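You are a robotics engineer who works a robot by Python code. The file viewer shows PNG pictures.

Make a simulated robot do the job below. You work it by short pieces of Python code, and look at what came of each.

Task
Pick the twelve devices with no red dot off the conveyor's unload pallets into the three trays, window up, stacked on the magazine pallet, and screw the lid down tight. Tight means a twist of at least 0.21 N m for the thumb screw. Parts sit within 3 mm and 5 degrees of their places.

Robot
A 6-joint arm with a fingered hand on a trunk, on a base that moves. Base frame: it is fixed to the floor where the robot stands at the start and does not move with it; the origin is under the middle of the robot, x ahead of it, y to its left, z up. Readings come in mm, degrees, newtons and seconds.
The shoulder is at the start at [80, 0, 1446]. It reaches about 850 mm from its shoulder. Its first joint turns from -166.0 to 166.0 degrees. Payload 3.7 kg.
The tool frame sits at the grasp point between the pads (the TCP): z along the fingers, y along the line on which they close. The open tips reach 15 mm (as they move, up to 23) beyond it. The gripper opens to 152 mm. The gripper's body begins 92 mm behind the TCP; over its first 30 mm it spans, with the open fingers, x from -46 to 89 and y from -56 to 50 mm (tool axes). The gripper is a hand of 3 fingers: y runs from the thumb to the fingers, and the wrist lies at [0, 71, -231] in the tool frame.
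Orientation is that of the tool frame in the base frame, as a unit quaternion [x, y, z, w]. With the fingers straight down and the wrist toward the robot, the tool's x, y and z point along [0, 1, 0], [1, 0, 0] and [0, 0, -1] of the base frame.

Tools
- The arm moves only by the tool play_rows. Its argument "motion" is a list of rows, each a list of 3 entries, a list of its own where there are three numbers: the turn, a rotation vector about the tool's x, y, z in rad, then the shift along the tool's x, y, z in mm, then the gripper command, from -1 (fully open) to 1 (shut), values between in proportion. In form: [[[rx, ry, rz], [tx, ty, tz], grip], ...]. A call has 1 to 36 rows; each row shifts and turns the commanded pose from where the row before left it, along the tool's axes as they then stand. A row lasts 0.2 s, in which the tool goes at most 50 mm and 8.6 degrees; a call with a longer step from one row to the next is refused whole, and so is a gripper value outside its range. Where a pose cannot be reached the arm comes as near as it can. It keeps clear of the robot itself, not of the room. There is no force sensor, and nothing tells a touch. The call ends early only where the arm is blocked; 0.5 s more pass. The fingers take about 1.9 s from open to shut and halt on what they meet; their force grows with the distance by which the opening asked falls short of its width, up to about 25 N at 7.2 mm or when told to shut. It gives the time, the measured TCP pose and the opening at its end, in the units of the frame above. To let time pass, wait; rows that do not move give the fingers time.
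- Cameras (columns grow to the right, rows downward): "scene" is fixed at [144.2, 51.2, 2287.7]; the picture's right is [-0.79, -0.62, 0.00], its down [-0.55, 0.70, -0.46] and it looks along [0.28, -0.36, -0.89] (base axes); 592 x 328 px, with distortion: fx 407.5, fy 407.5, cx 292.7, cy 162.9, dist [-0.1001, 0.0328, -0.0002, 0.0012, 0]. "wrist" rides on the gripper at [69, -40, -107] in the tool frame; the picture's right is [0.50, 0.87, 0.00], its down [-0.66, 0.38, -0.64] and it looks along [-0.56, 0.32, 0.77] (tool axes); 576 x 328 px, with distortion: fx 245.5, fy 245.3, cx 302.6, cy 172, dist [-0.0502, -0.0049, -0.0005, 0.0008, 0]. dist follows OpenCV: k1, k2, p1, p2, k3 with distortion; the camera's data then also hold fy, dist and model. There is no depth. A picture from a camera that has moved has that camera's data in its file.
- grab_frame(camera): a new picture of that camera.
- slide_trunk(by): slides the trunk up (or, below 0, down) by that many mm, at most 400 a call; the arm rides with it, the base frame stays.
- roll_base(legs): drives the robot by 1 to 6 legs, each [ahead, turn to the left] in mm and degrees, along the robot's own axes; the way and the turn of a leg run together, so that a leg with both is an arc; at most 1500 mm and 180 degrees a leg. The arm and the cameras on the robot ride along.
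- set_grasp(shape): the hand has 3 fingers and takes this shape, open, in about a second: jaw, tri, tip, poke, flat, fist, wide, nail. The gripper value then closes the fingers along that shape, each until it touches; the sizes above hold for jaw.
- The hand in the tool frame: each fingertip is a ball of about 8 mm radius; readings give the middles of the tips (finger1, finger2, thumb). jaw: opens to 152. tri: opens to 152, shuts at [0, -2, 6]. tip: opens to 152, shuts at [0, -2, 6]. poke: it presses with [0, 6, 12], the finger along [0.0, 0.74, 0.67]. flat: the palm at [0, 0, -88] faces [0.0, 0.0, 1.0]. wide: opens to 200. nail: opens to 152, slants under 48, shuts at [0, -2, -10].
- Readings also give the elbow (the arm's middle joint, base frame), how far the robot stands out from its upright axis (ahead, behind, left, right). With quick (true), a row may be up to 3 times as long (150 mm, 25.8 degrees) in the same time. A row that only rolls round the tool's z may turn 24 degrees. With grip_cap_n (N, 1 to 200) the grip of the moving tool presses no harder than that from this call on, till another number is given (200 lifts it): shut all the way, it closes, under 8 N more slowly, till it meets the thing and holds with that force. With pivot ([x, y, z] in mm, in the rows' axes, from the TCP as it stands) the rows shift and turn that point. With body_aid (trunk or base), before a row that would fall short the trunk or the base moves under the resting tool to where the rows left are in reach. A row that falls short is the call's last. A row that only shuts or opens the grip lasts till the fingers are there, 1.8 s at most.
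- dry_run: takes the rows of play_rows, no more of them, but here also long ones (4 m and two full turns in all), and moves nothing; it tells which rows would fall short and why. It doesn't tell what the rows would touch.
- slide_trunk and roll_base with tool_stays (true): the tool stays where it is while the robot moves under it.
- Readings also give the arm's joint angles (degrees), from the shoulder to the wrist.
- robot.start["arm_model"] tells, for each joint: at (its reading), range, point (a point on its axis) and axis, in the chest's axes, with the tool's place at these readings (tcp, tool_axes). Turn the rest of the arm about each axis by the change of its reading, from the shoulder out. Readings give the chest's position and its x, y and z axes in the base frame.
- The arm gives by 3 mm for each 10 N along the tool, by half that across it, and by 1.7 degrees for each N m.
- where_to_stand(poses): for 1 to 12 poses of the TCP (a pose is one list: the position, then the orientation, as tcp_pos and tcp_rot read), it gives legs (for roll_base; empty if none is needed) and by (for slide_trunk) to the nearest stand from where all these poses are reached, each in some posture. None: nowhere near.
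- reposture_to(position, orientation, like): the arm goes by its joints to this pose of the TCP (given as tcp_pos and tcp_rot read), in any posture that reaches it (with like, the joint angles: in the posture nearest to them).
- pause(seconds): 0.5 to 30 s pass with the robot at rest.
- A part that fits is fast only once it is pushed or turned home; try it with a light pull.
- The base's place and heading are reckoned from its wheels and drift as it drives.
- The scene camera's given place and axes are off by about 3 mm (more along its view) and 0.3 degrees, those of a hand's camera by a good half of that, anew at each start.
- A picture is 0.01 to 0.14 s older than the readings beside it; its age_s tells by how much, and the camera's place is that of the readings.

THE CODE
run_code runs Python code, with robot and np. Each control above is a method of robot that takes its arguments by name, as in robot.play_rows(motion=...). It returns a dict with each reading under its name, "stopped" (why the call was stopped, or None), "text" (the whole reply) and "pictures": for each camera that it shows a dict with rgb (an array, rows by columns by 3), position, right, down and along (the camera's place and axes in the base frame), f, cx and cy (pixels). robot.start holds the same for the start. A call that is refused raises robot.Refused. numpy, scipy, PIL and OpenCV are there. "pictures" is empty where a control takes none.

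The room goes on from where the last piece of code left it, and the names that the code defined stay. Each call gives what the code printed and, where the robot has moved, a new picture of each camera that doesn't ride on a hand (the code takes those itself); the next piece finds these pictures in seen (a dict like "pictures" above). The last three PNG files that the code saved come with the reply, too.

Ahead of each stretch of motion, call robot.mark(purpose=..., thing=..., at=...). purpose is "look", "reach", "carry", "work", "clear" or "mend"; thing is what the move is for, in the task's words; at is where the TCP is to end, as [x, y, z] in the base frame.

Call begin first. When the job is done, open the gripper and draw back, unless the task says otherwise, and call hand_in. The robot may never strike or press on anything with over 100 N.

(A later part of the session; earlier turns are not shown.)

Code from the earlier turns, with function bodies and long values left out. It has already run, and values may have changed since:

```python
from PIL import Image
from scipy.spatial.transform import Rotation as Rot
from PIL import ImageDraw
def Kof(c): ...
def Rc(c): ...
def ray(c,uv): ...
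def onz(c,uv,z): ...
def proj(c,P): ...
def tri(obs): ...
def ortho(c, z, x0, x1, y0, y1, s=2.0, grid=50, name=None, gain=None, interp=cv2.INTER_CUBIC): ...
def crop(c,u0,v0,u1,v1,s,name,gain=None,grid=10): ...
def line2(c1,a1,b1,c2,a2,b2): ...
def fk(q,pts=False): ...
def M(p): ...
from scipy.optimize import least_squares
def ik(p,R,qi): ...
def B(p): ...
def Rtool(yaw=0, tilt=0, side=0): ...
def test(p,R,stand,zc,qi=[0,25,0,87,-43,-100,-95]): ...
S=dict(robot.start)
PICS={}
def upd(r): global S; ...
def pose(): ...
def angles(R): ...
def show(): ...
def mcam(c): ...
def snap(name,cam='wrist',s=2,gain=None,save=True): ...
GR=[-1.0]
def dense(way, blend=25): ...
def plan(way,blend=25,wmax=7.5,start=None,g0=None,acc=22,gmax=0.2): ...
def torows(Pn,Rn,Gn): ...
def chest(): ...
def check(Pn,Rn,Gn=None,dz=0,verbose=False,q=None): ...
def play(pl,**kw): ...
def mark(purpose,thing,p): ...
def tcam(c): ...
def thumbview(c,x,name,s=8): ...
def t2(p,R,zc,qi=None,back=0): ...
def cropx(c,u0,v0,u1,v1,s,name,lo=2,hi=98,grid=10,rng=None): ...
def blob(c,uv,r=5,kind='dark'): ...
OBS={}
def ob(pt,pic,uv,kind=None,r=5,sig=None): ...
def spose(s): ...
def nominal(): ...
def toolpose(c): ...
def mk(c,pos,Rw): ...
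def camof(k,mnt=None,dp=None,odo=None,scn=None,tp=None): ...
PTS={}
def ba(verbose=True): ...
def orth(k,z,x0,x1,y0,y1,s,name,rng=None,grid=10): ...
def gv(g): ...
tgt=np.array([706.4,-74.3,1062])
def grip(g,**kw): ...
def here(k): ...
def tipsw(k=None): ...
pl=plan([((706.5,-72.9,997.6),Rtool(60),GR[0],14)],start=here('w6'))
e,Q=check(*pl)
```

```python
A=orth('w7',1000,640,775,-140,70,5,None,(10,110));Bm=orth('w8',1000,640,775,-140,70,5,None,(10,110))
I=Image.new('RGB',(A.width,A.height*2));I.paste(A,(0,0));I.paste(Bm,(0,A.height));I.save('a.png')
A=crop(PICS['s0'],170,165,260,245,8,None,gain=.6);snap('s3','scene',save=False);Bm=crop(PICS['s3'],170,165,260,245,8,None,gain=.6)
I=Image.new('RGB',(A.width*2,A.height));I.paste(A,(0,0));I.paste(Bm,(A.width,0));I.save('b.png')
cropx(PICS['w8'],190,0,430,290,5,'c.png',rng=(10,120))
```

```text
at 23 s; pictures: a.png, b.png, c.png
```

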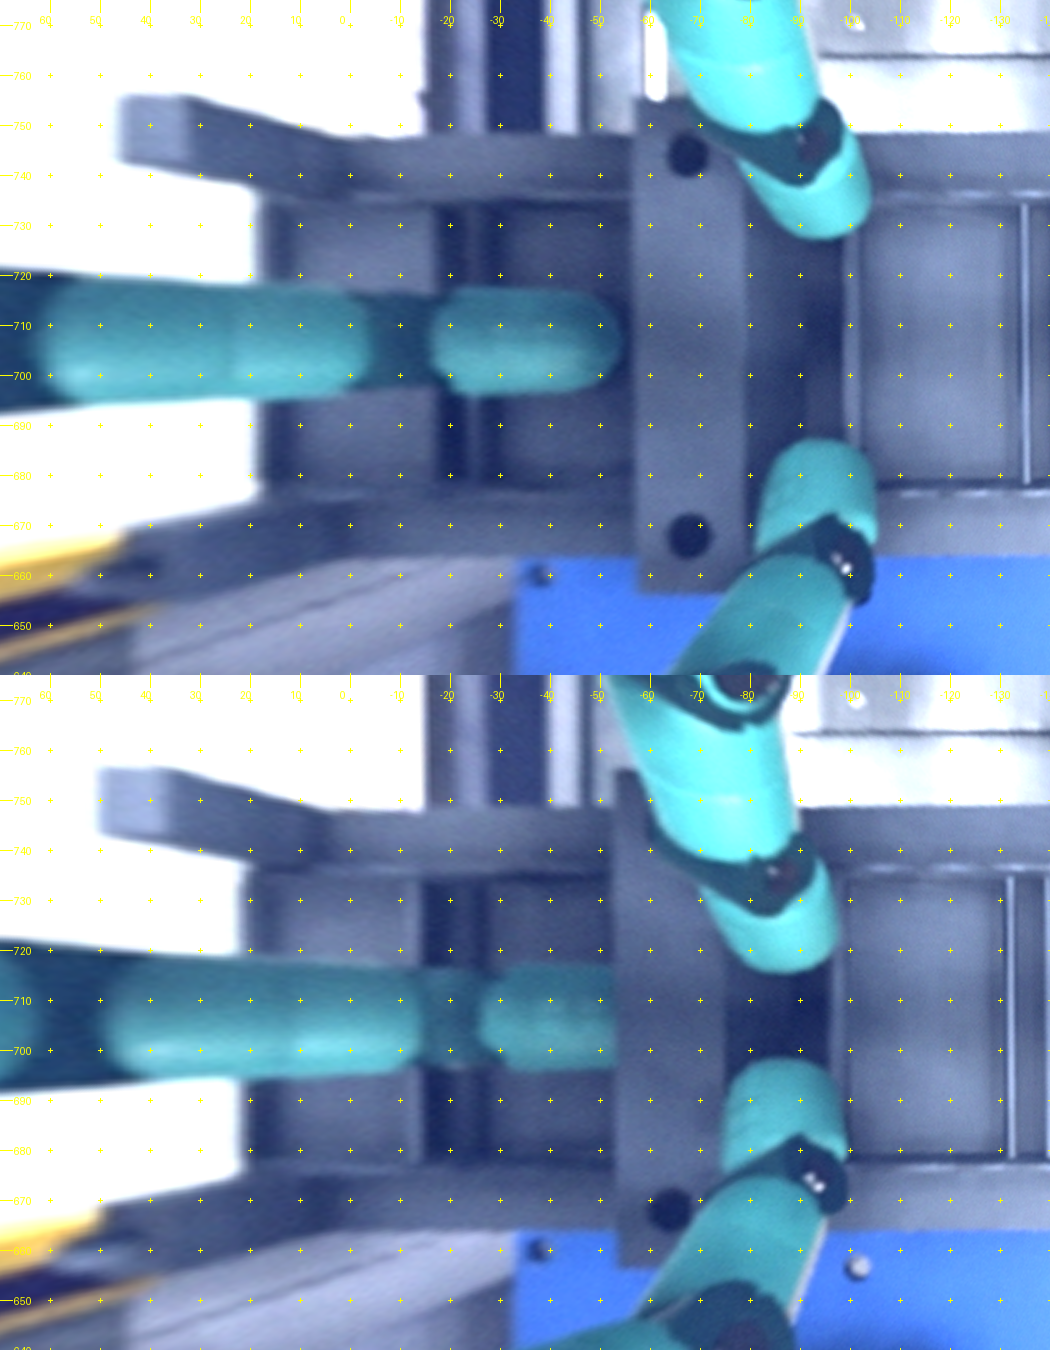

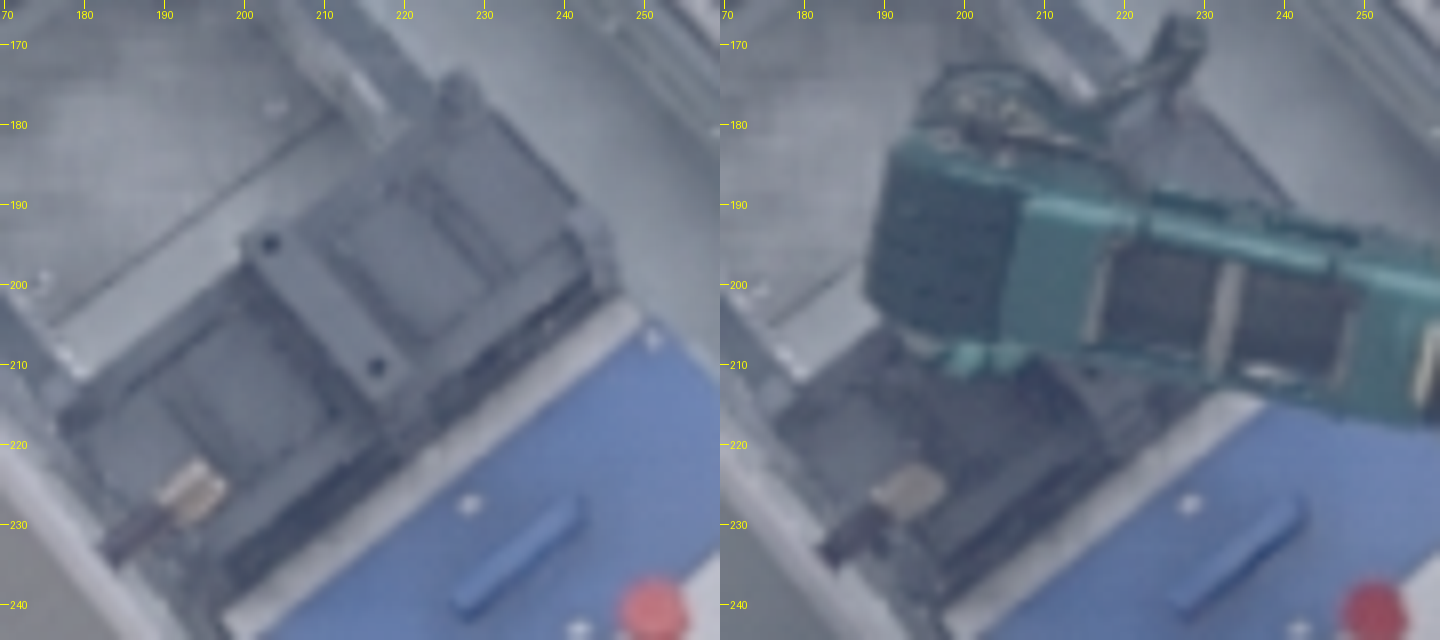

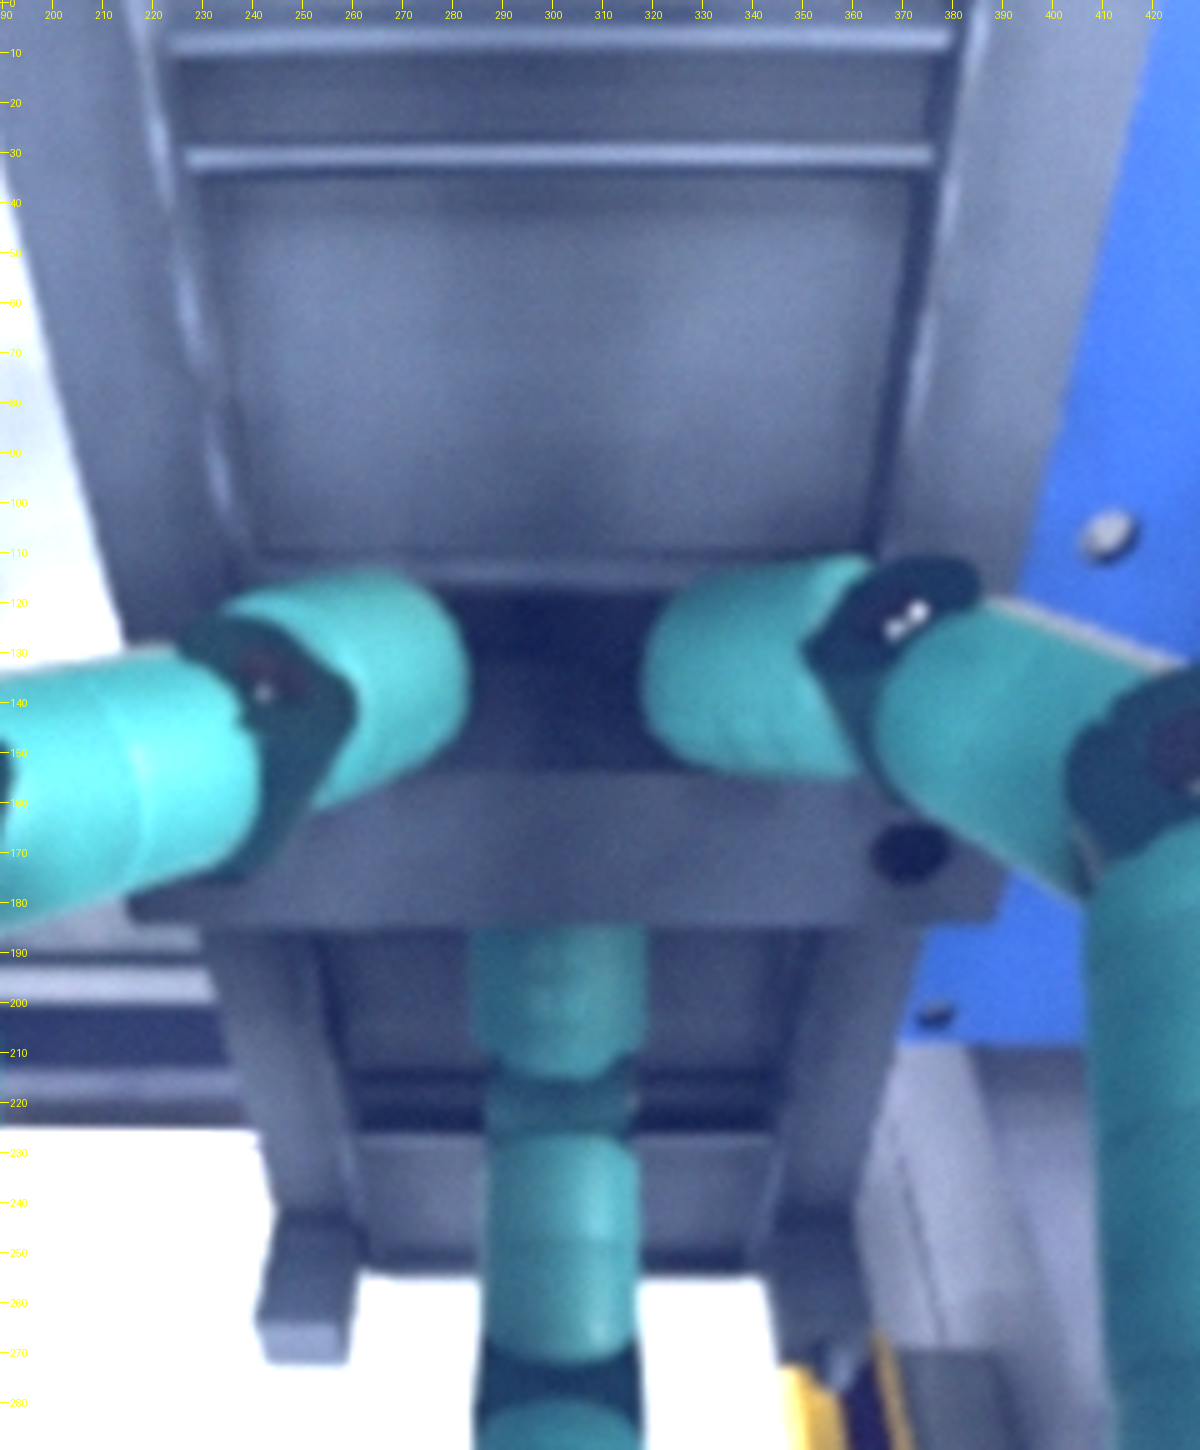

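```python
p,R=here('w8')
pl=plan([(p+[0,0,8],R,GR[0],8,0),(p+[0,0,34],R,GR[0],20)],start=(p,R))
mark('carry','first tray to the magazine pallet',(527,-417,955))
play(pl);show();snap('w9',s=3,gain=0.6);print(here('w9')[0],angles(here('w9')[1]));print(tipsw('w9'))
print(blob(PICS['w9'],(371.8,170.2),10))
```

```text
t 24.5 p [ 706.    -73.27 1029.6 ] yaw/tilt/side [60.23  0.16 -0.03] gap 33.3 q [-36.0, 48.9, 0.0, 57.5, -36.9, -89.4, -116.6] chest [ 144.19 -379.23 1418.2 ] stop None
  tips [[13.0, 8.4, 2.7], [-22.8, 12.8, 4.9], [0.1, -15.2, 1.5]]
[ 706.84  -72.63 1029.59] [60.22  0.15  0.02]
[[ 693.1   -79.74 1026.85]
 [ 707.07  -46.48 1024.7 ]
 [ 719.99  -80.26 1028.12]]
(np.float64(369.7429892622591), np.float64(173.52490106242644))
at 24 s; pictures: scene, w9.png
```

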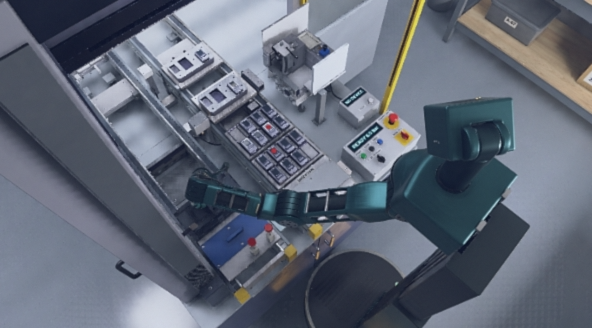

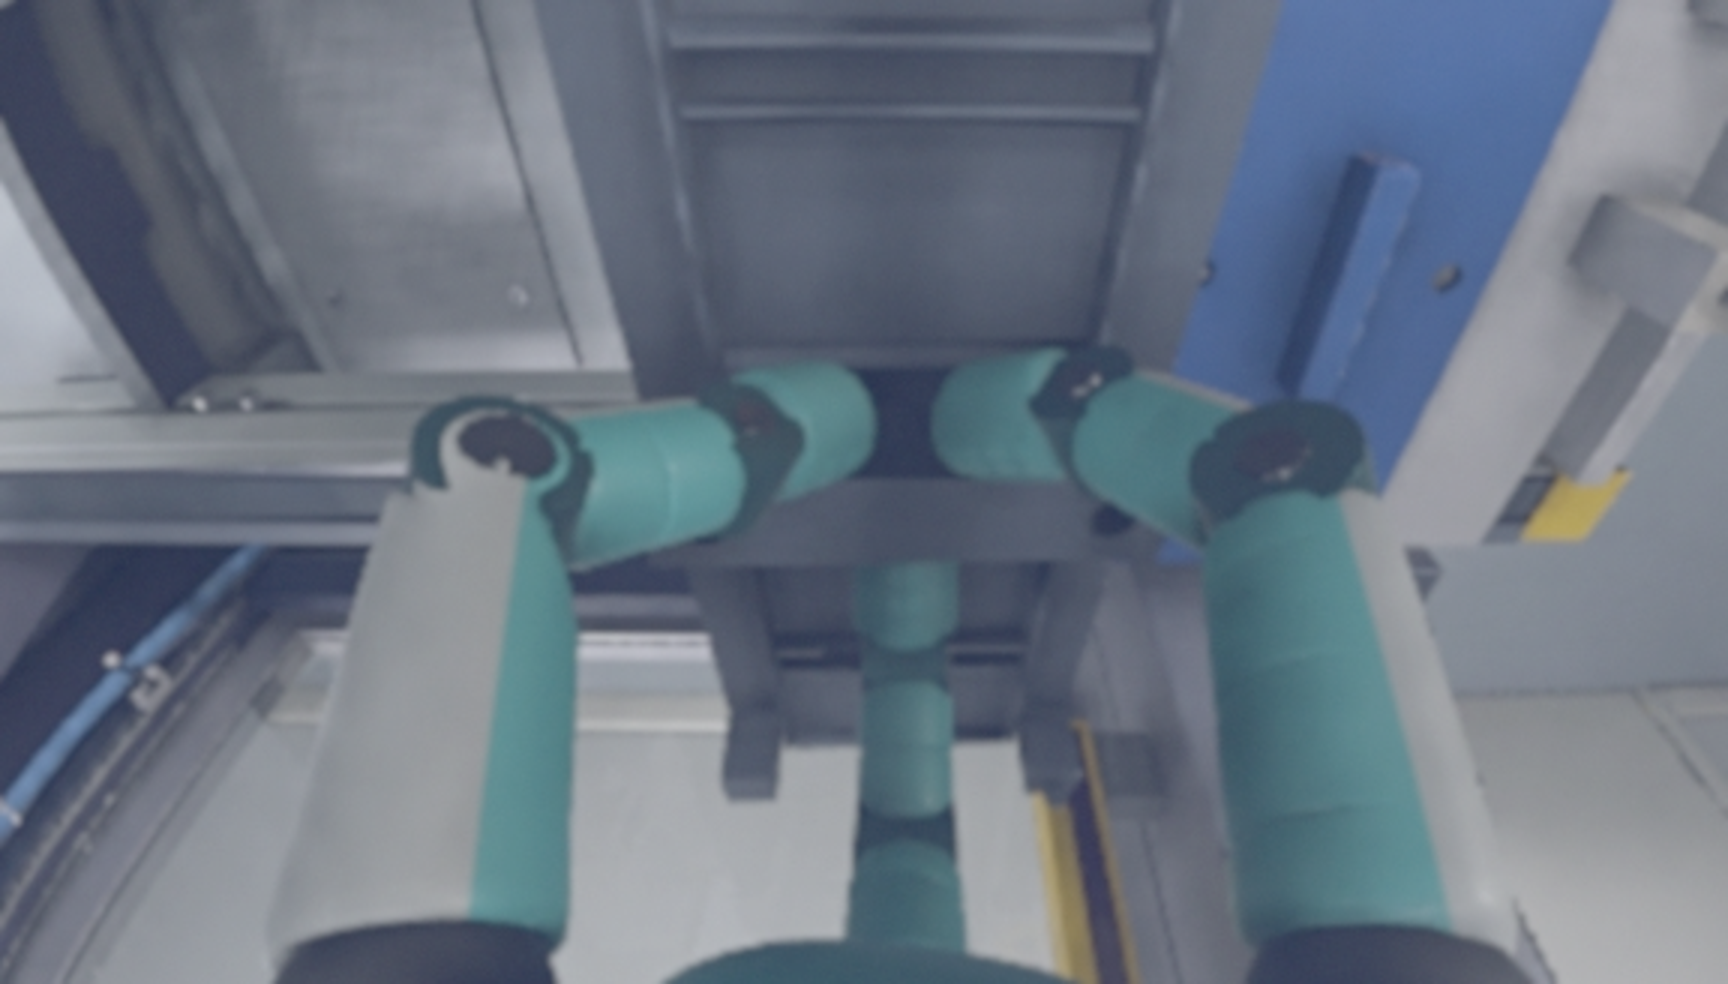

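```python
from scipy.ndimage import map_coordinates, gaussian_filter, gaussian_filter1d, binary_dilation
def fingermask(c):
    im=gaussian_filter(c['rgb'].astype(float),(1,1,0))
    m=(im[...,1]>im[...,0]*1.32+3)&(im[...,1]>im[...,2]*0.85)
    return binary_dilation(m,iterations=3)
def measure(c,A,Bp,kind,n=9,rng=4,thr=0.8,ch=None,mask=None):
    # kind: vector (3d, toward the brighter side) for a step, 'ridge'/'valley', or 'any'
    g=c['rgb'].astype(float);g=g.mean(2) if ch is None else g@np.array(ch,float)
    fm=fingermask(c) if mask is None else mask
    A=np.array(A,float);Bp=np.array(Bp,float);out=[]
    for t in (np.arange(n)+.5)/n:
        P=A+(Bp-A)*t;uv=proj(c,[P,P+(Bp-A)*1e-3]);d=uv[1]-uv[0];d/=np.linalg.norm(d)+1e-12;nr=np.array([-d[1],d[0]])
        if not isinstance(kind,str):
            if (proj(c,P+0.1*np.array(kind))[0]-uv[0])@nr<0: nr=-nr
        s=np.arange(-rng-3,rng+3.01,.25);pts=uv[0]+s[:,None,None]*nr+np.arange(-2,2.1,1)[None,:,None]*d
        if pts[...,0].min()<0 or pts[...,1].min()<0 or pts[...,0].max()>g.shape[1]-1 or pts[...,1].max()>g.shape[0]-1: continue
        if fm[pts[8:-8,:,1].round().astype(int),pts[8:-8,:,0].round().astype(int)].any(): continue
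        pr=map_coordinates(g,[pts[...,1],pts[...,0]],order=1).mean(1)
        if isinstance(kind,str) and kind in('ridge','valley'): r_=gaussian_filter1d(pr,4,order=2)*16*(-1 if kind=='ridge' else 1)
        else:
            r_=gaussian_filter1d(pr,3,order=1)*4
            if isinstance(kind,str): r_=abs(r_)
        i=12+int(np.argmax(r_[12:-12]))
        if r_[i]<thr or i in(12,len(s)-13): continue
        den=r_[i-1]-2*r_[i]+r_[i+1];off=.5*(r_[i-1]-r_[i+1])/den if den<0 else 0
        out.append((t,uv[0]+(s[i]+off*.25)*nr,nr,r_[i]))
    return out
def overlay(c,segs,name,box=(0,0,576,328),s=3,pts=(),rng=None,gain=None):
    u0,v0,u1,v1=box;im=c['rgb'].astype(float)
    if rng: im=np.clip((im-rng[0])/(rng[1]-rng[0])*255,0,255)
    if gain: im=255*(im/255)**gain
    I=Image.fromarray(im.astype(np.uint8)[v0:v1,u0:u1]).resize(((u1-u0)*s,(v1-v0)*s),Image.BICUBIC);D=ImageDraw.Draw(I)
    for A,Bp in segs:
        uv=proj(c,np.array(A)+np.linspace(0,1,8)[:,None]*(np.array(Bp)-np.array(A)))
        if uv.min()<-5000: continue
        D.line([tuple(x) for x in (uv-[u0,v0]+.5)*s],fill=(255,255,0))
    for q in pts:
        x,y=(np.array(q)-[u0,v0]+.5)*s;D.ellipse([x-1.5,y-1.5,x+1.5,y+1.5],fill=(255,0,0))
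    if name: I.save(name)
    return I
def ridge_px(k,u,v,rng=4,w=15):
    g=PICS[k]['rgb'].astype(float).mean(2)[:,u-w:u+w+1].mean(1);s=np.arange(v-rng-4,v+rng+4,.1);pr=np.interp(s,np.arange(len(g)),g);r_=-gaussian_filter1d(pr,10,order=2)[40:-40];return (u,s[40:-40][np.argmax(r_)])
def vz(obs):
    A=[];b=[]
    for k,uv in obs:
        c=camof(k);d=ray(c,uv)[0];n=np.array([d[2],-d[1]]);n/=np.linalg.norm(n);A.append(n);b.append(n@c['position'][1:])
    x=np.linalg.lstsq(np.array(A),np.array(b),rcond=None)[0];return x,np.array(A)@x-b
print('rib inner pocket outer',vz([('w5',ridge_px('w5',315,116.5,3)),('w6',ridge_px('w6',300,13.5)),('w7',ridge_px('w7',300,20.7))]))
print('inner pocket inner',vz([('w5',ridge_px('w5',315,156.5,3)),('w6',ridge_px('w6',300,85)),('w7',ridge_px('w7',300,107.5)),('w4',ridge_px('w4',255,286.5,2))]))
for v in (49.5,105.5,116.5,156.5): print(v,[onz(camof('w5'),ridge_px('w5',320,v,3),z) for z in (981,984)])
cropx(PICS['w7'],190,0,430,290,5,'a.png',rng=(10,120));cropx(PICS['w9'],170,0,440,290,5,'b.png',rng=(10,120))
```

```text
rib inner pocket outer (array([-132.88,  983.16]), array([-0.  , -0.03,  0.04]))
inner pocket inner (array([-91.07, 981.65]), array([ 0.21, -0.4 ,  0.27, -0.12]))
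49.5 [array([ 710.64, -184.94,  981.  ]), array([ 710.82, -185.63,  984.  ])]
105.5 [array([ 708.83, -141.13,  981.  ]), array([ 709.04, -142.52,  984.  ])]
116.5 [array([ 708.44, -131.77,  981.  ]), array([ 708.66, -133.31,  984.  ])]
156.5 [array([706.67, -90.21, 981.  ]), array([706.91, -92.43, 984.  ])]
at 24 s; pictures: a.png, b.png
```

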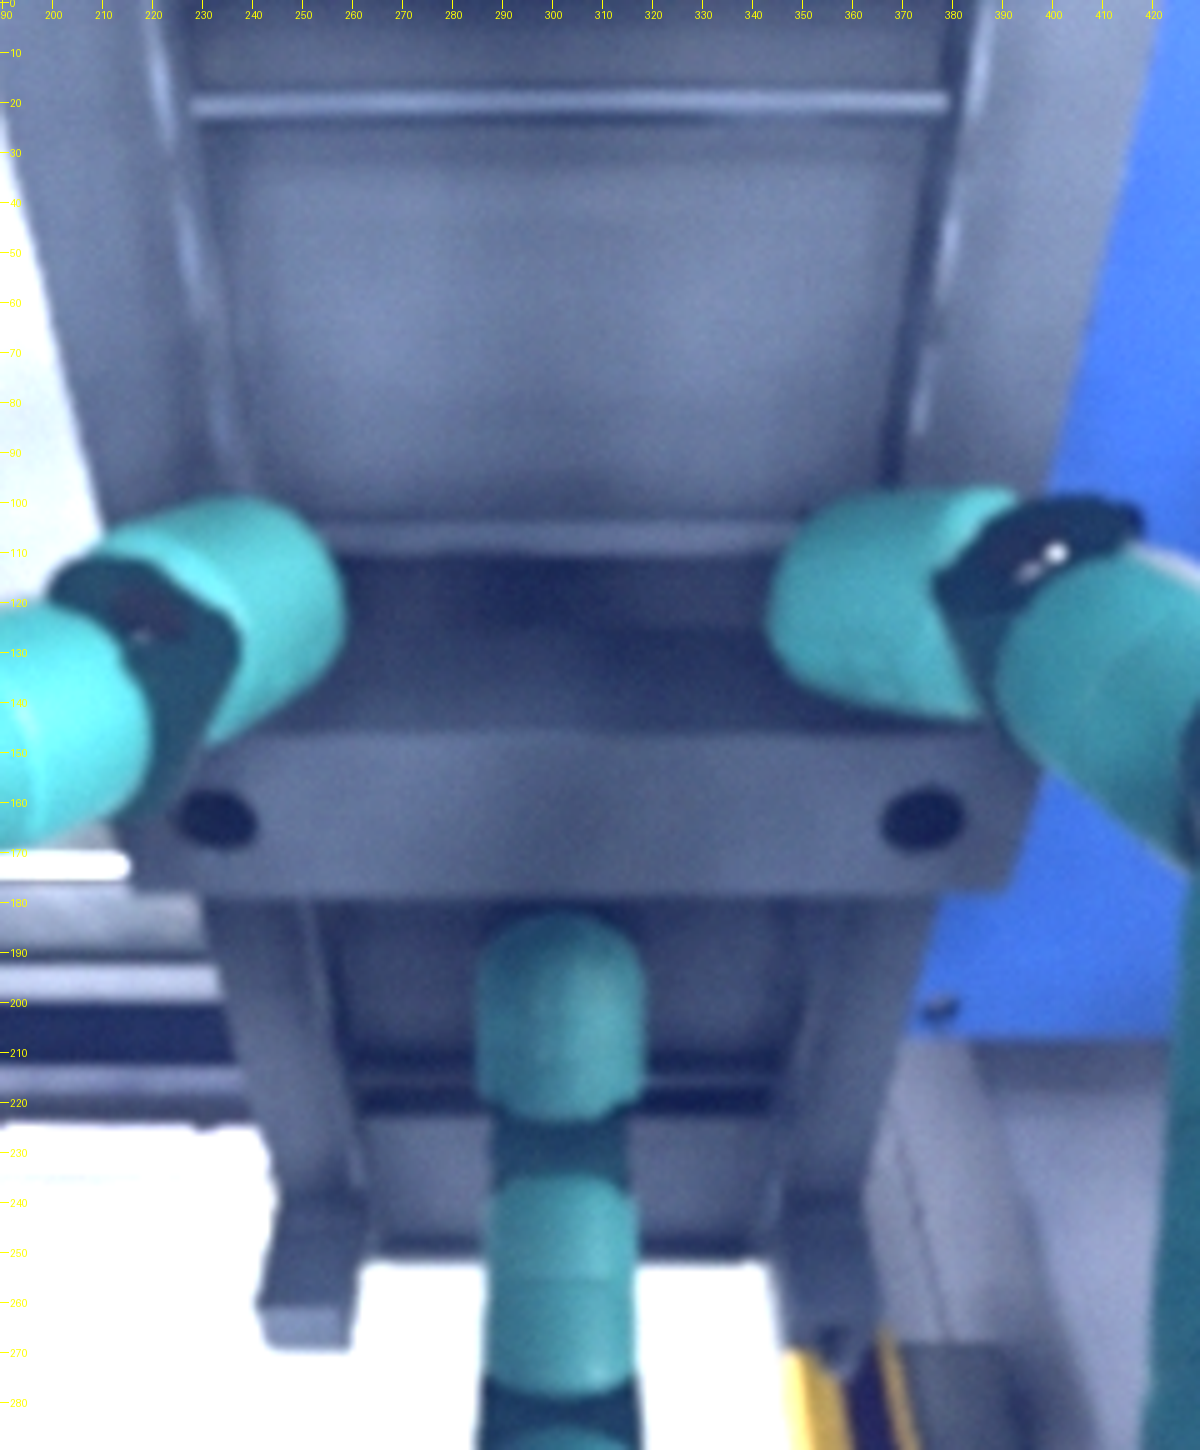

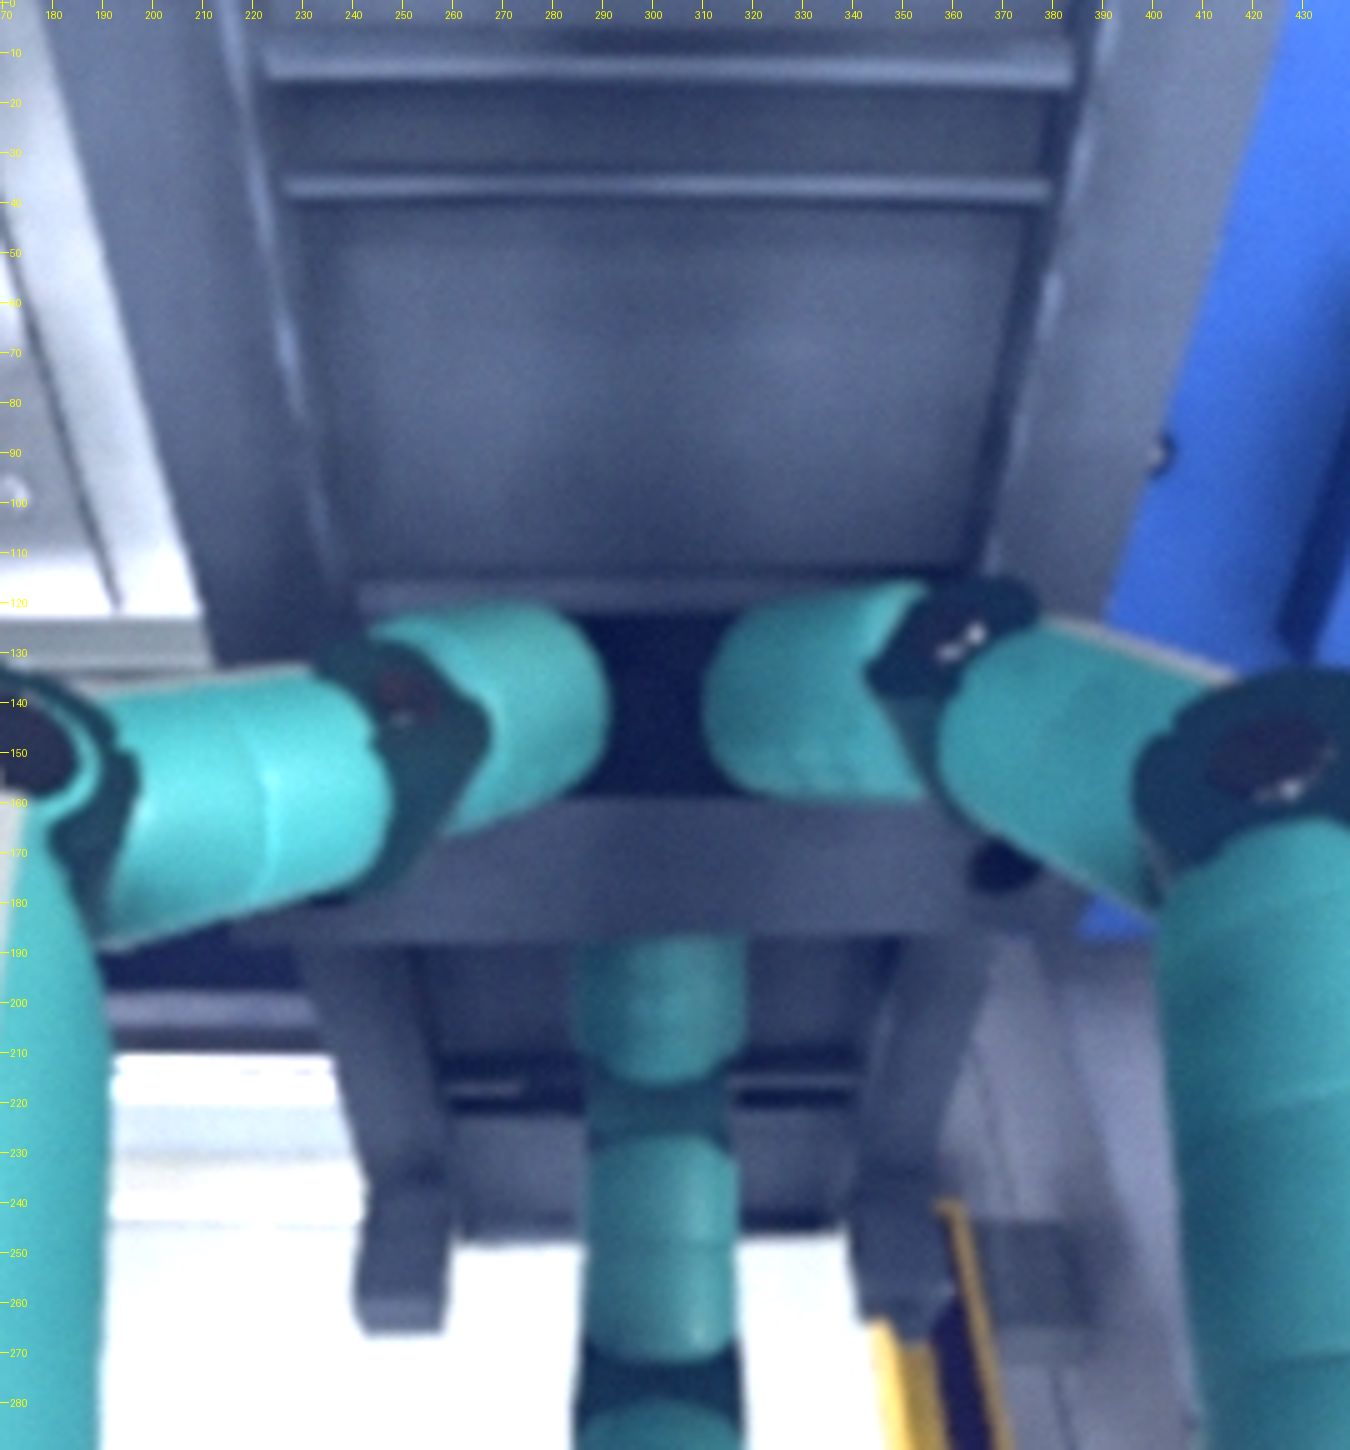

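```python
def edgefit(cams,edges,x0,build,prior=None,rngs=(5,3,2.5),extra=None,verbose=True):
    # edges(x)-> list of (A,B,kind,n,ch) in world;  cams: list of cameras
    x=np.array(x0,float)
    for rg in rngs:
        E=edges(x);ms=[]
        for ci,c in enumerate(cams):
            fm=fingermask(c)
            for ei,e in enumerate(E):
                m=measure(c,e[0],e[1],e[2],e[3],rg,ch=e[4] if len(e)>4 else None,mask=fm)
                if m: ms.append((ci,ei,np.array([a[0] for a in m]),np.array([a[1] for a in m]),np.array([a[2] for a in m])))
        def f(x,det=False):
            E=edges(x);o=[]
            for ci,ei,t,uv,nr in ms:
                A,Bp=np.array(E[ei][0]),np.array(E[ei][1]);P=A+(Bp-A)*t[:,None]
                a=proj(cams[ci],P);d=proj(cams[ci],P+(Bp-A)*1e-3)-a;d/=np.linalg.norm(d,axis=1)[:,None]
                o.append(((uv-a)*np.c_[-d[:,1],d[:,0]]).sum(1)/0.35)
            if det: return o
            if prior is not None: o.append((x-np.array(x0))/prior)
            if extra: o.append(extra(x))
            return np.concatenate(o)
        s=least_squares(f,x,loss='soft_l1',f_scale=1.5,x_scale=1.0,diff_step=None);x=s.x
    C=np.sqrt(np.diag(np.linalg.pinv(s.jac.T@s.jac)))
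    if verbose: print('edges',[(m[0],m[1],len(o),round(float(np.median(o))*.35,1)) for m,o in zip(ms,f(x,True))])
    return x,C,[(m[0],uv) for m in ms for uv in m[3]]
TD=dict(h=23.,rz=17.7,r1=64.3,r2=73.5,rL=115.4,pL=115.,bw=11.)
def tray_edges(p,R,D=None,full=True):
    D=D or TD;h=D['h'];rz=D['rz'];bw=D['bw']
    L=[((50,-85,-h),(50,-15,-h),'any',8),((-50,-85,-h),(-50,-15,-h),'any',8),((50,25,-h),(50,85,-h),'any',6),((-50,25,-h),(-50,85,-h),'any',6),
       ((-30,-bw,0),(30,-bw,0),(0,1,0),10),((-46,bw,0),(46,bw,0),(0,-1,0),16),
       ((-28,-D['r1'],-rz),(28,-D['r1'],-rz),'ridge',8),((-28,-D['r2'],-rz),(28,-D['r2'],-rz),'ridge',8),
       ((-32,D['rL'],-rz),(32,D['rL'],-rz),(0,1,0),12),((39,D['pL'],0),(47,D['pL'],0),(0,1,0),3)]
    return [(p+R@np.array(a,float),p+R@np.array(b,float),k if isinstance(k,str) else R@np.array(k,float),n) for a,b,k,n in L]
def Rxyz(a): return Rot.from_euler('xyz',a,degrees=True).as_matrix()
c0=(PTS['t1Hf']+PTS['t1Hn'])/2;keys=list(TD)
cams=[camof(k) for k in('w5','w6','w7')]
def ex(x):
    R=Rxyz([0,0,x[3]]);return np.concatenate([(proj(camof(k),x[:3]+R@[s_,0,0])[0]-OBS[p][k][0])/.25 for k in('w5','w7') for p,s_ in(('t1Hf',38),('t1Hn',-38))])
x,C,mp=edgefit(cams,lambda x:tray_edges(x[:3],Rxyz([0,0,x[3]]),dict(zip(keys,x[4:]))),np.r_[c0,0,[TD[k] for k in keys]],None,prior=np.array([3,3,3,2]+[3]*len(keys)),extra=ex)
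print(x,C);TD=dict(zip(keys,x[4:]));print(TD);T1=x[:4].copy()
overlay(cams[2],[e[:2] for e in tray_edges(x[:3],Rxyz([0,0,x[3]]))],'a.png',(170,0,440,290),4,[m[1] for m in mp if m[0]==2],rng=(10,140))
```

```text
edges [(0, 0, 8, 0.5), (0, 1, 3, -0.5), (0, 2, 6, 0.7), (0, 3, 5, 0.1), (0, 4, 10, 0.5), (0, 5, 8, -0.2), (0, 6, 7, -0.2), (0, 7, 7, -0.1), (0, 8, 5, 0.2), (0, 9, 2, -0.0), (1, 0, 6, 0.5), (1, 1, 3, -0.3), (1, 2, 5, 0.5), (1, 3, 6, -0.1), (1, 4, 8, -0.5), (1, 5, 12, 0.2), (1, 6, 8, 0.1), (1, 8, 6, -0.5), (1, 9, 3, -0.3), (2, 0, 5, -1.0), (2, 1, 1, -1.7), (2, 2, 6, -0.5), (2, 3, 6, 0.5), (2, 4, 10, 0.1), (2, 5, 14, -0.2), (2, 6, 8, 0.0), (2, 8, 6, 0.3), (2, 9, 3, 0.3)]
[706.04 -67.59 999.66   0.28  17.32  16.97  65.22  74.42 115.48 115.58  11.07] [0.06 0.22 0.29 0.05 0.34 0.43 0.23 0.29 0.57 0.37 0.05]
{'h': np.float64(17.321702379361998), 'rz': np.float64(16.967725524051907), 'r1': np.float64(65.21846822765691), 'r2': np.float64(74.42092200105513), 'rL': np.float64(115.48167424486893), 'pL': np.float64(115.57582819002792), 'bw': np.float64(11.069379396996627)}
at 24 s; pictures: a.png
```

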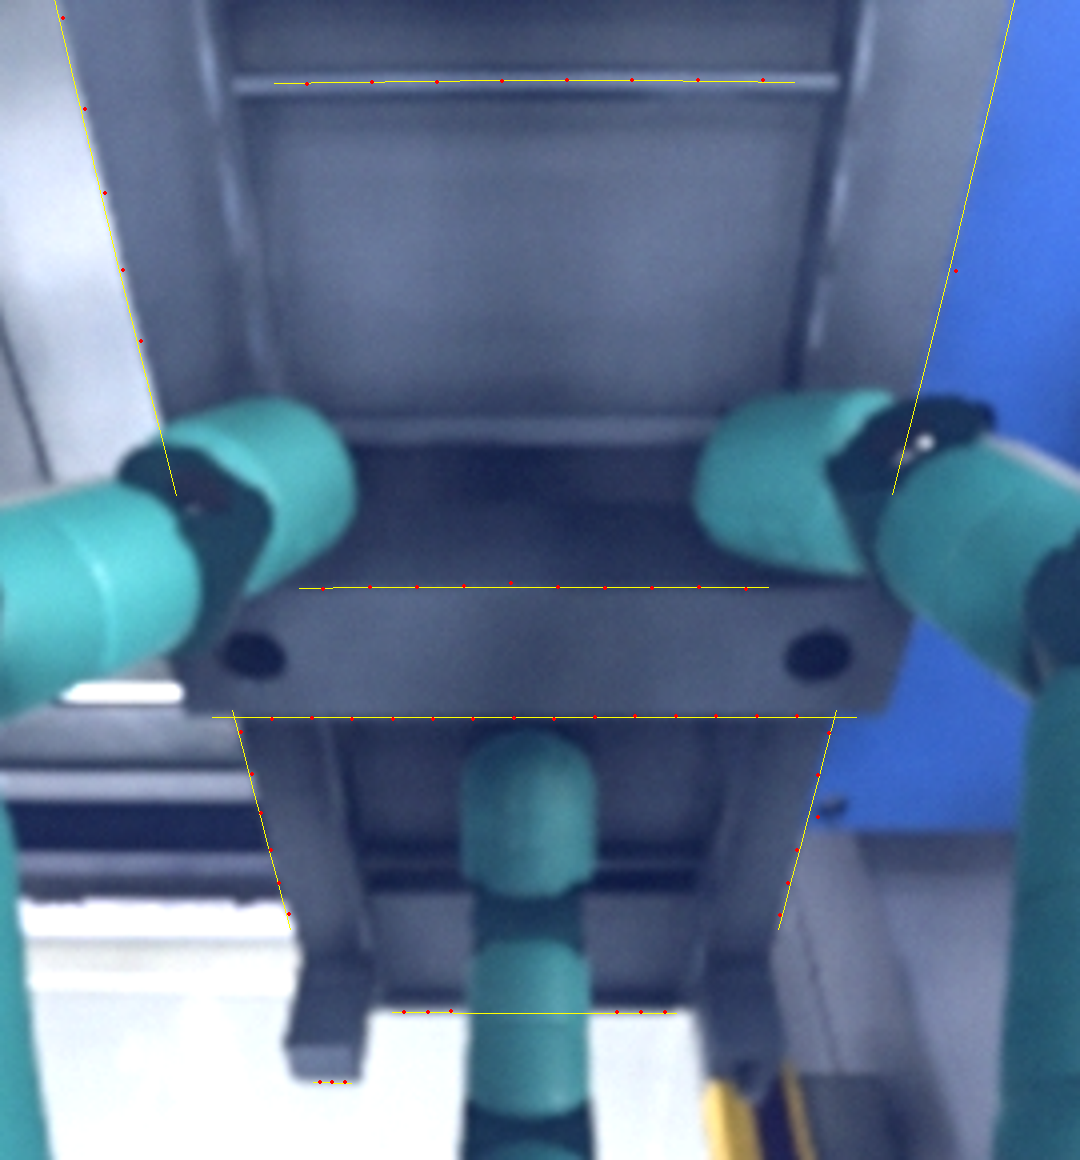

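```python
_te=tray_edges
def tray_edges(p,R,D=None):
    E=_te(p,R,D);return [e+((0,0,1.),) if i<4 else e for i,e in enumerate(E)]
cams=[camof(k) for k in('w5','w6','w7')]
x,C,mp=edgefit(cams,lambda x:tray_edges(x[:3],Rxyz([0,0,x[3]]),dict(zip(keys,x[4:]))),np.r_[T1,[TD[k] for k in keys]],None,prior=np.array([3,3,3,2]+[3]*len(keys)),extra=ex)
TD=dict(zip(keys,x[4:]));T1=x[:4].copy();print(x)
def fit_tray(k,x0,name='a.png',rngs=(7,4,2.5),prior=(5,5,5,6,4,4)):
    c=camof(k)
    x,C,mp=edgefit([c],lambda x:tray_edges(x[:3],Rxyz(x[3:])),x0,None,prior=np.array(prior,float),rngs=rngs)
    p,R=here(k);Rt=Rxyz(x[3:])
    print(k,'tray',x,'+-',C,'\n   rel TCP',x[:3]-p)
    if name: overlay(c,[e[:2] for e in tray_edges(x[:3],Rt)],name,(150,0,460,300),4,[m[1] for m in mp],rng=(10,140))
    return x,(R.T@(x[:3]-p),R.T@Rt)
x7,_=fit_tray('w7',np.r_[T1[:3],0,0,0.2],None)
x8,_=fit_tray('w8',np.r_[T1[:3]+[0,4,0],0,0,0.2],None)
x9,H=fit_tray('w9',np.r_[T1[:3]+[0,5,33],-3.5,0,0.2])
```

```text
edges [(0, 0, 8, 0.6), (0, 1, 3, -0.8), (0, 2, 6, 0.7), (0, 3, 6, -0.2), (0, 4, 10, 0.6), (0, 5, 8, -0.2), (0, 6, 7, -0.1), (0, 7, 7, -0.1), (0, 8, 5, 0.2), (0, 9, 1, -0.0), (1, 0, 6, 0.6), (1, 1, 6, -0.6), (1, 2, 5, 0.6), (1, 3, 6, -0.3), (1, 4, 8, -0.5), (1, 5, 12, 0.2), (1, 6, 8, 0.1), (1, 8, 6, -0.5), (1, 9, 3, -0.3), (2, 0, 5, -0.9), (2, 1, 5, 0.1), (2, 2, 6, -0.4), (2, 3, 6, 0.5), (2, 4, 10, 0.1), (2, 5, 14, -0.2), (2, 6, 8, 0.0), (2, 8, 6, 0.3), (2, 9, 3, 0.3)]
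[706.05 -67.53 999.59   0.3   17.37  16.88  65.28  74.49 115.4  115.62  11.07]
edges [(0, 0, 5, -0.3), (0, 1, 5, 0.2), (0, 2, 6, -0.2), (0, 3, 6, 0.2), (0, 4, 10, -0.1), (0, 5, 14, -0.4), (0, 6, 8, 0.2), (0, 8, 6, 0.0), (0, 9, 3, 0.1)]
w7 tray [705.8  -67.38 999.22  -0.03  -0.27   0.21] +- [0.11 0.06 0.08 0.06 0.16 0.05] 
   rel TCP [-0.84  4.78  1.62]
edges [(0, 0, 7, -0.2), (0, 1, 6, 0.2), (0, 2, 5, -0.3), (0, 3, 6, 0.3), (0, 4, 4, -0.4), (0, 5, 10, -0.3), (0, 6, 8, 0.5), (0, 7, 8, -0.1), (0, 8, 7, 0.0), (0, 9, 3, -0.0)]
w8 tray [706.09 -63.8  999.52  -0.07  -0.34   0.18] +- [0.13 0.04 0.08 0.06 0.18 0.06] 
   rel TCP [-0.38  8.82  2.6 ]
edges [(0, 0, 7, -0.2), (0, 1, 6, 0.3), (0, 2, 5, -0.4), (0, 3, 5, 0.4), (0, 4, 2, -0.7), (0, 5, 11, -0.7), (0, 6, 8, 0.6), (0, 7, 8, -0.1), (0, 8, 5, -0.1), (0, 9, 3, 0.3)]
w9 tray [ 706.07  -61.03 1031.85   -4.22   -3.08   -0.73] +- [0.13 0.05 0.09 0.06 0.19 0.07] 
   rel TCP [-0.78 11.59  2.26]
at 24 s; pictures: a.png
```

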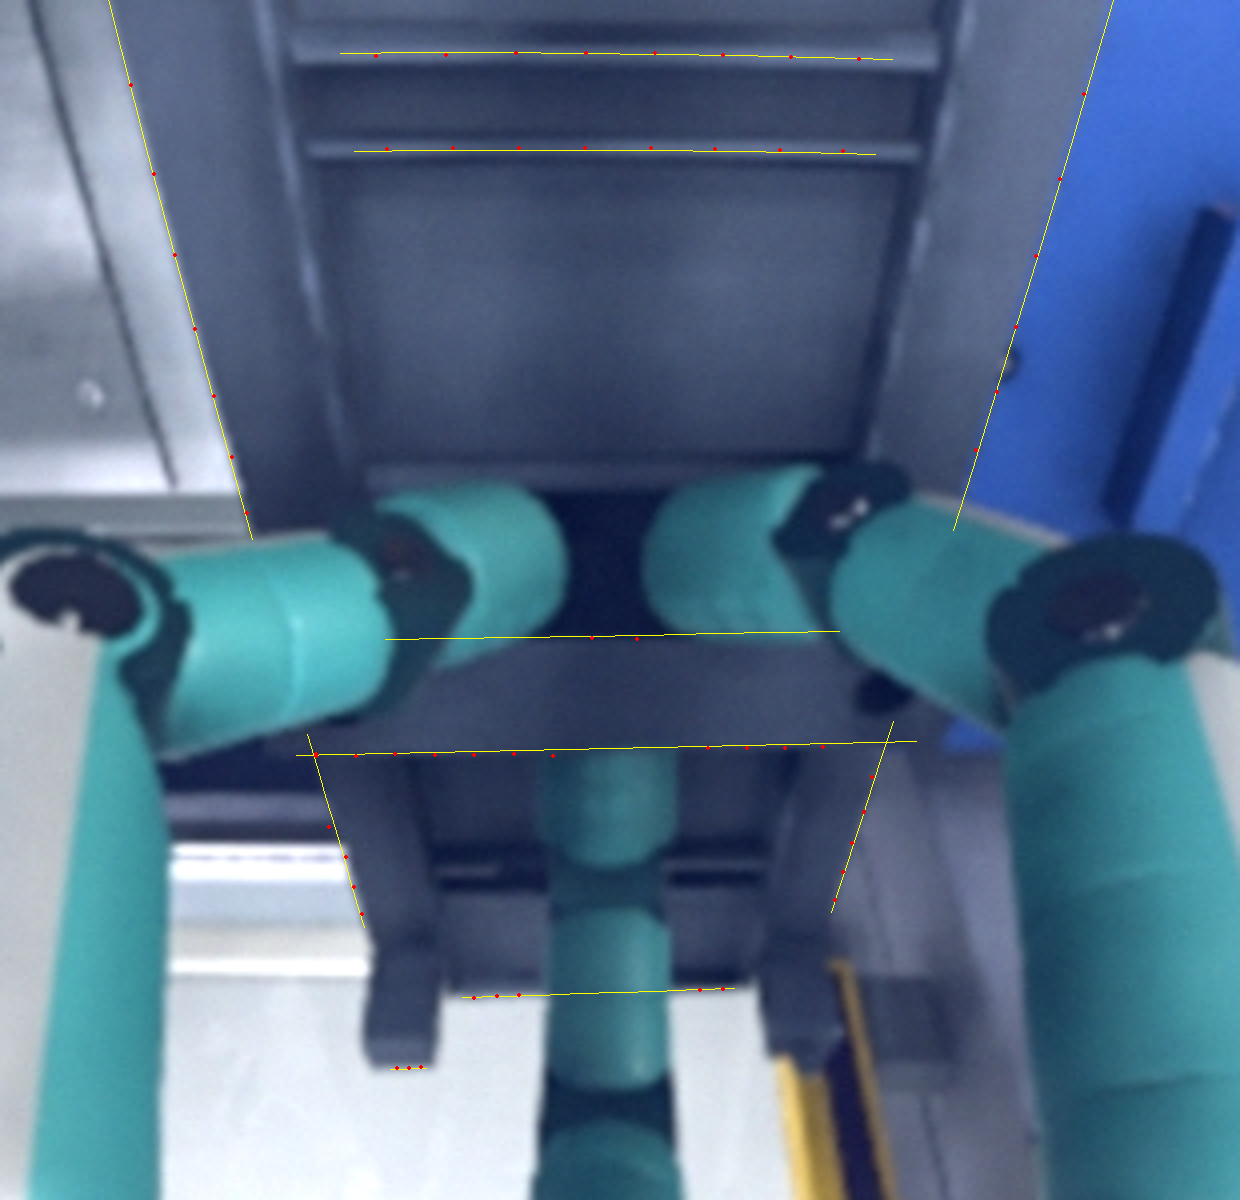

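```python
def hand_for(P,Ro,H):
    R=Ro@H[1].T;return np.array(P,float)-R@H[0],R
MAG=(PTS['mHf']+PTS['mHn'])/2;MY=0.27;print(MAG)
ph,Rh=hand_for(MAG+[0,0,26+17],Rxyz([0,0,MY]),H)
way=[((690,-340,1022),Rh,GR[0],40,110),(ph+[0,0,18],Rh,GR[0],35,15),(ph,Rh,GR[0],15)]
pl=plan(way,start=here('w9'),acc=14);e,Q=check(*pl);assert e<1
play(pl);show();snap('w10',s=3,gain=0.6);print(here('w10')[0],angles(here('w10')[1]));print(tipsw('w10'))
def pred(k,H):
    p,R=here(k);return np.r_[p+R@H[0],Rot.from_matrix(R@H[1]).as_euler('xyz',degrees=True)]
x10,H=fit_tray('w10',pred('w10',H))
```

```text
[ 527.11 -410.24  932.95]
rows 15 ik err 0.0 qmin [ -36.   -1.    0.   58.  -37.  -99. -162.] qmax [   9.   48.    0.  130.  -11.  -90. -117.] elbow zmin [ 251. -378. 1076.]
t 27.9 p [ 526.25 -422.7   974.5 ] yaw/tilt/side [60.83 -3.12  4.25] gap 33.1 q [9.0, -1.2, 0.0, 129.4, -11.4, -94.4, -160.8] chest [ 144.32 -379.41 1418.2 ] stop None
  tips [[13.0, 8.4, 2.7], [-22.8, 12.8, 4.9], [-0.3, -15.9, 2.5]]
[ 525.51 -422.15  974.92] [60.86 -3.1   4.21]
[[ 511.72 -429.25  972.43]
 [ 525.17 -395.71  971.96]
 [ 539.39 -429.37  971.12]]
edges [(0, 0, 6, -0.0), (0, 1, 6, 0.1), (0, 2, 6, -0.2), (0, 3, 6, 0.1), (0, 4, 2, -1.1), (0, 5, 5, -0.8), (0, 6, 8, 0.6), (0, 7, 8, -0.2), (0, 8, 5, 1.5), (0, 9, 3, -2.4)]
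w10 tray [ 524.63 -410.56  977.47   -0.38    0.47   -0.08] +- [0.24 0.05 0.11 0.09 0.37 0.06] 
   rel TCP [-0.88 11.59  2.55]
at 28 s; pictures: scene, w10.png, a.png
```

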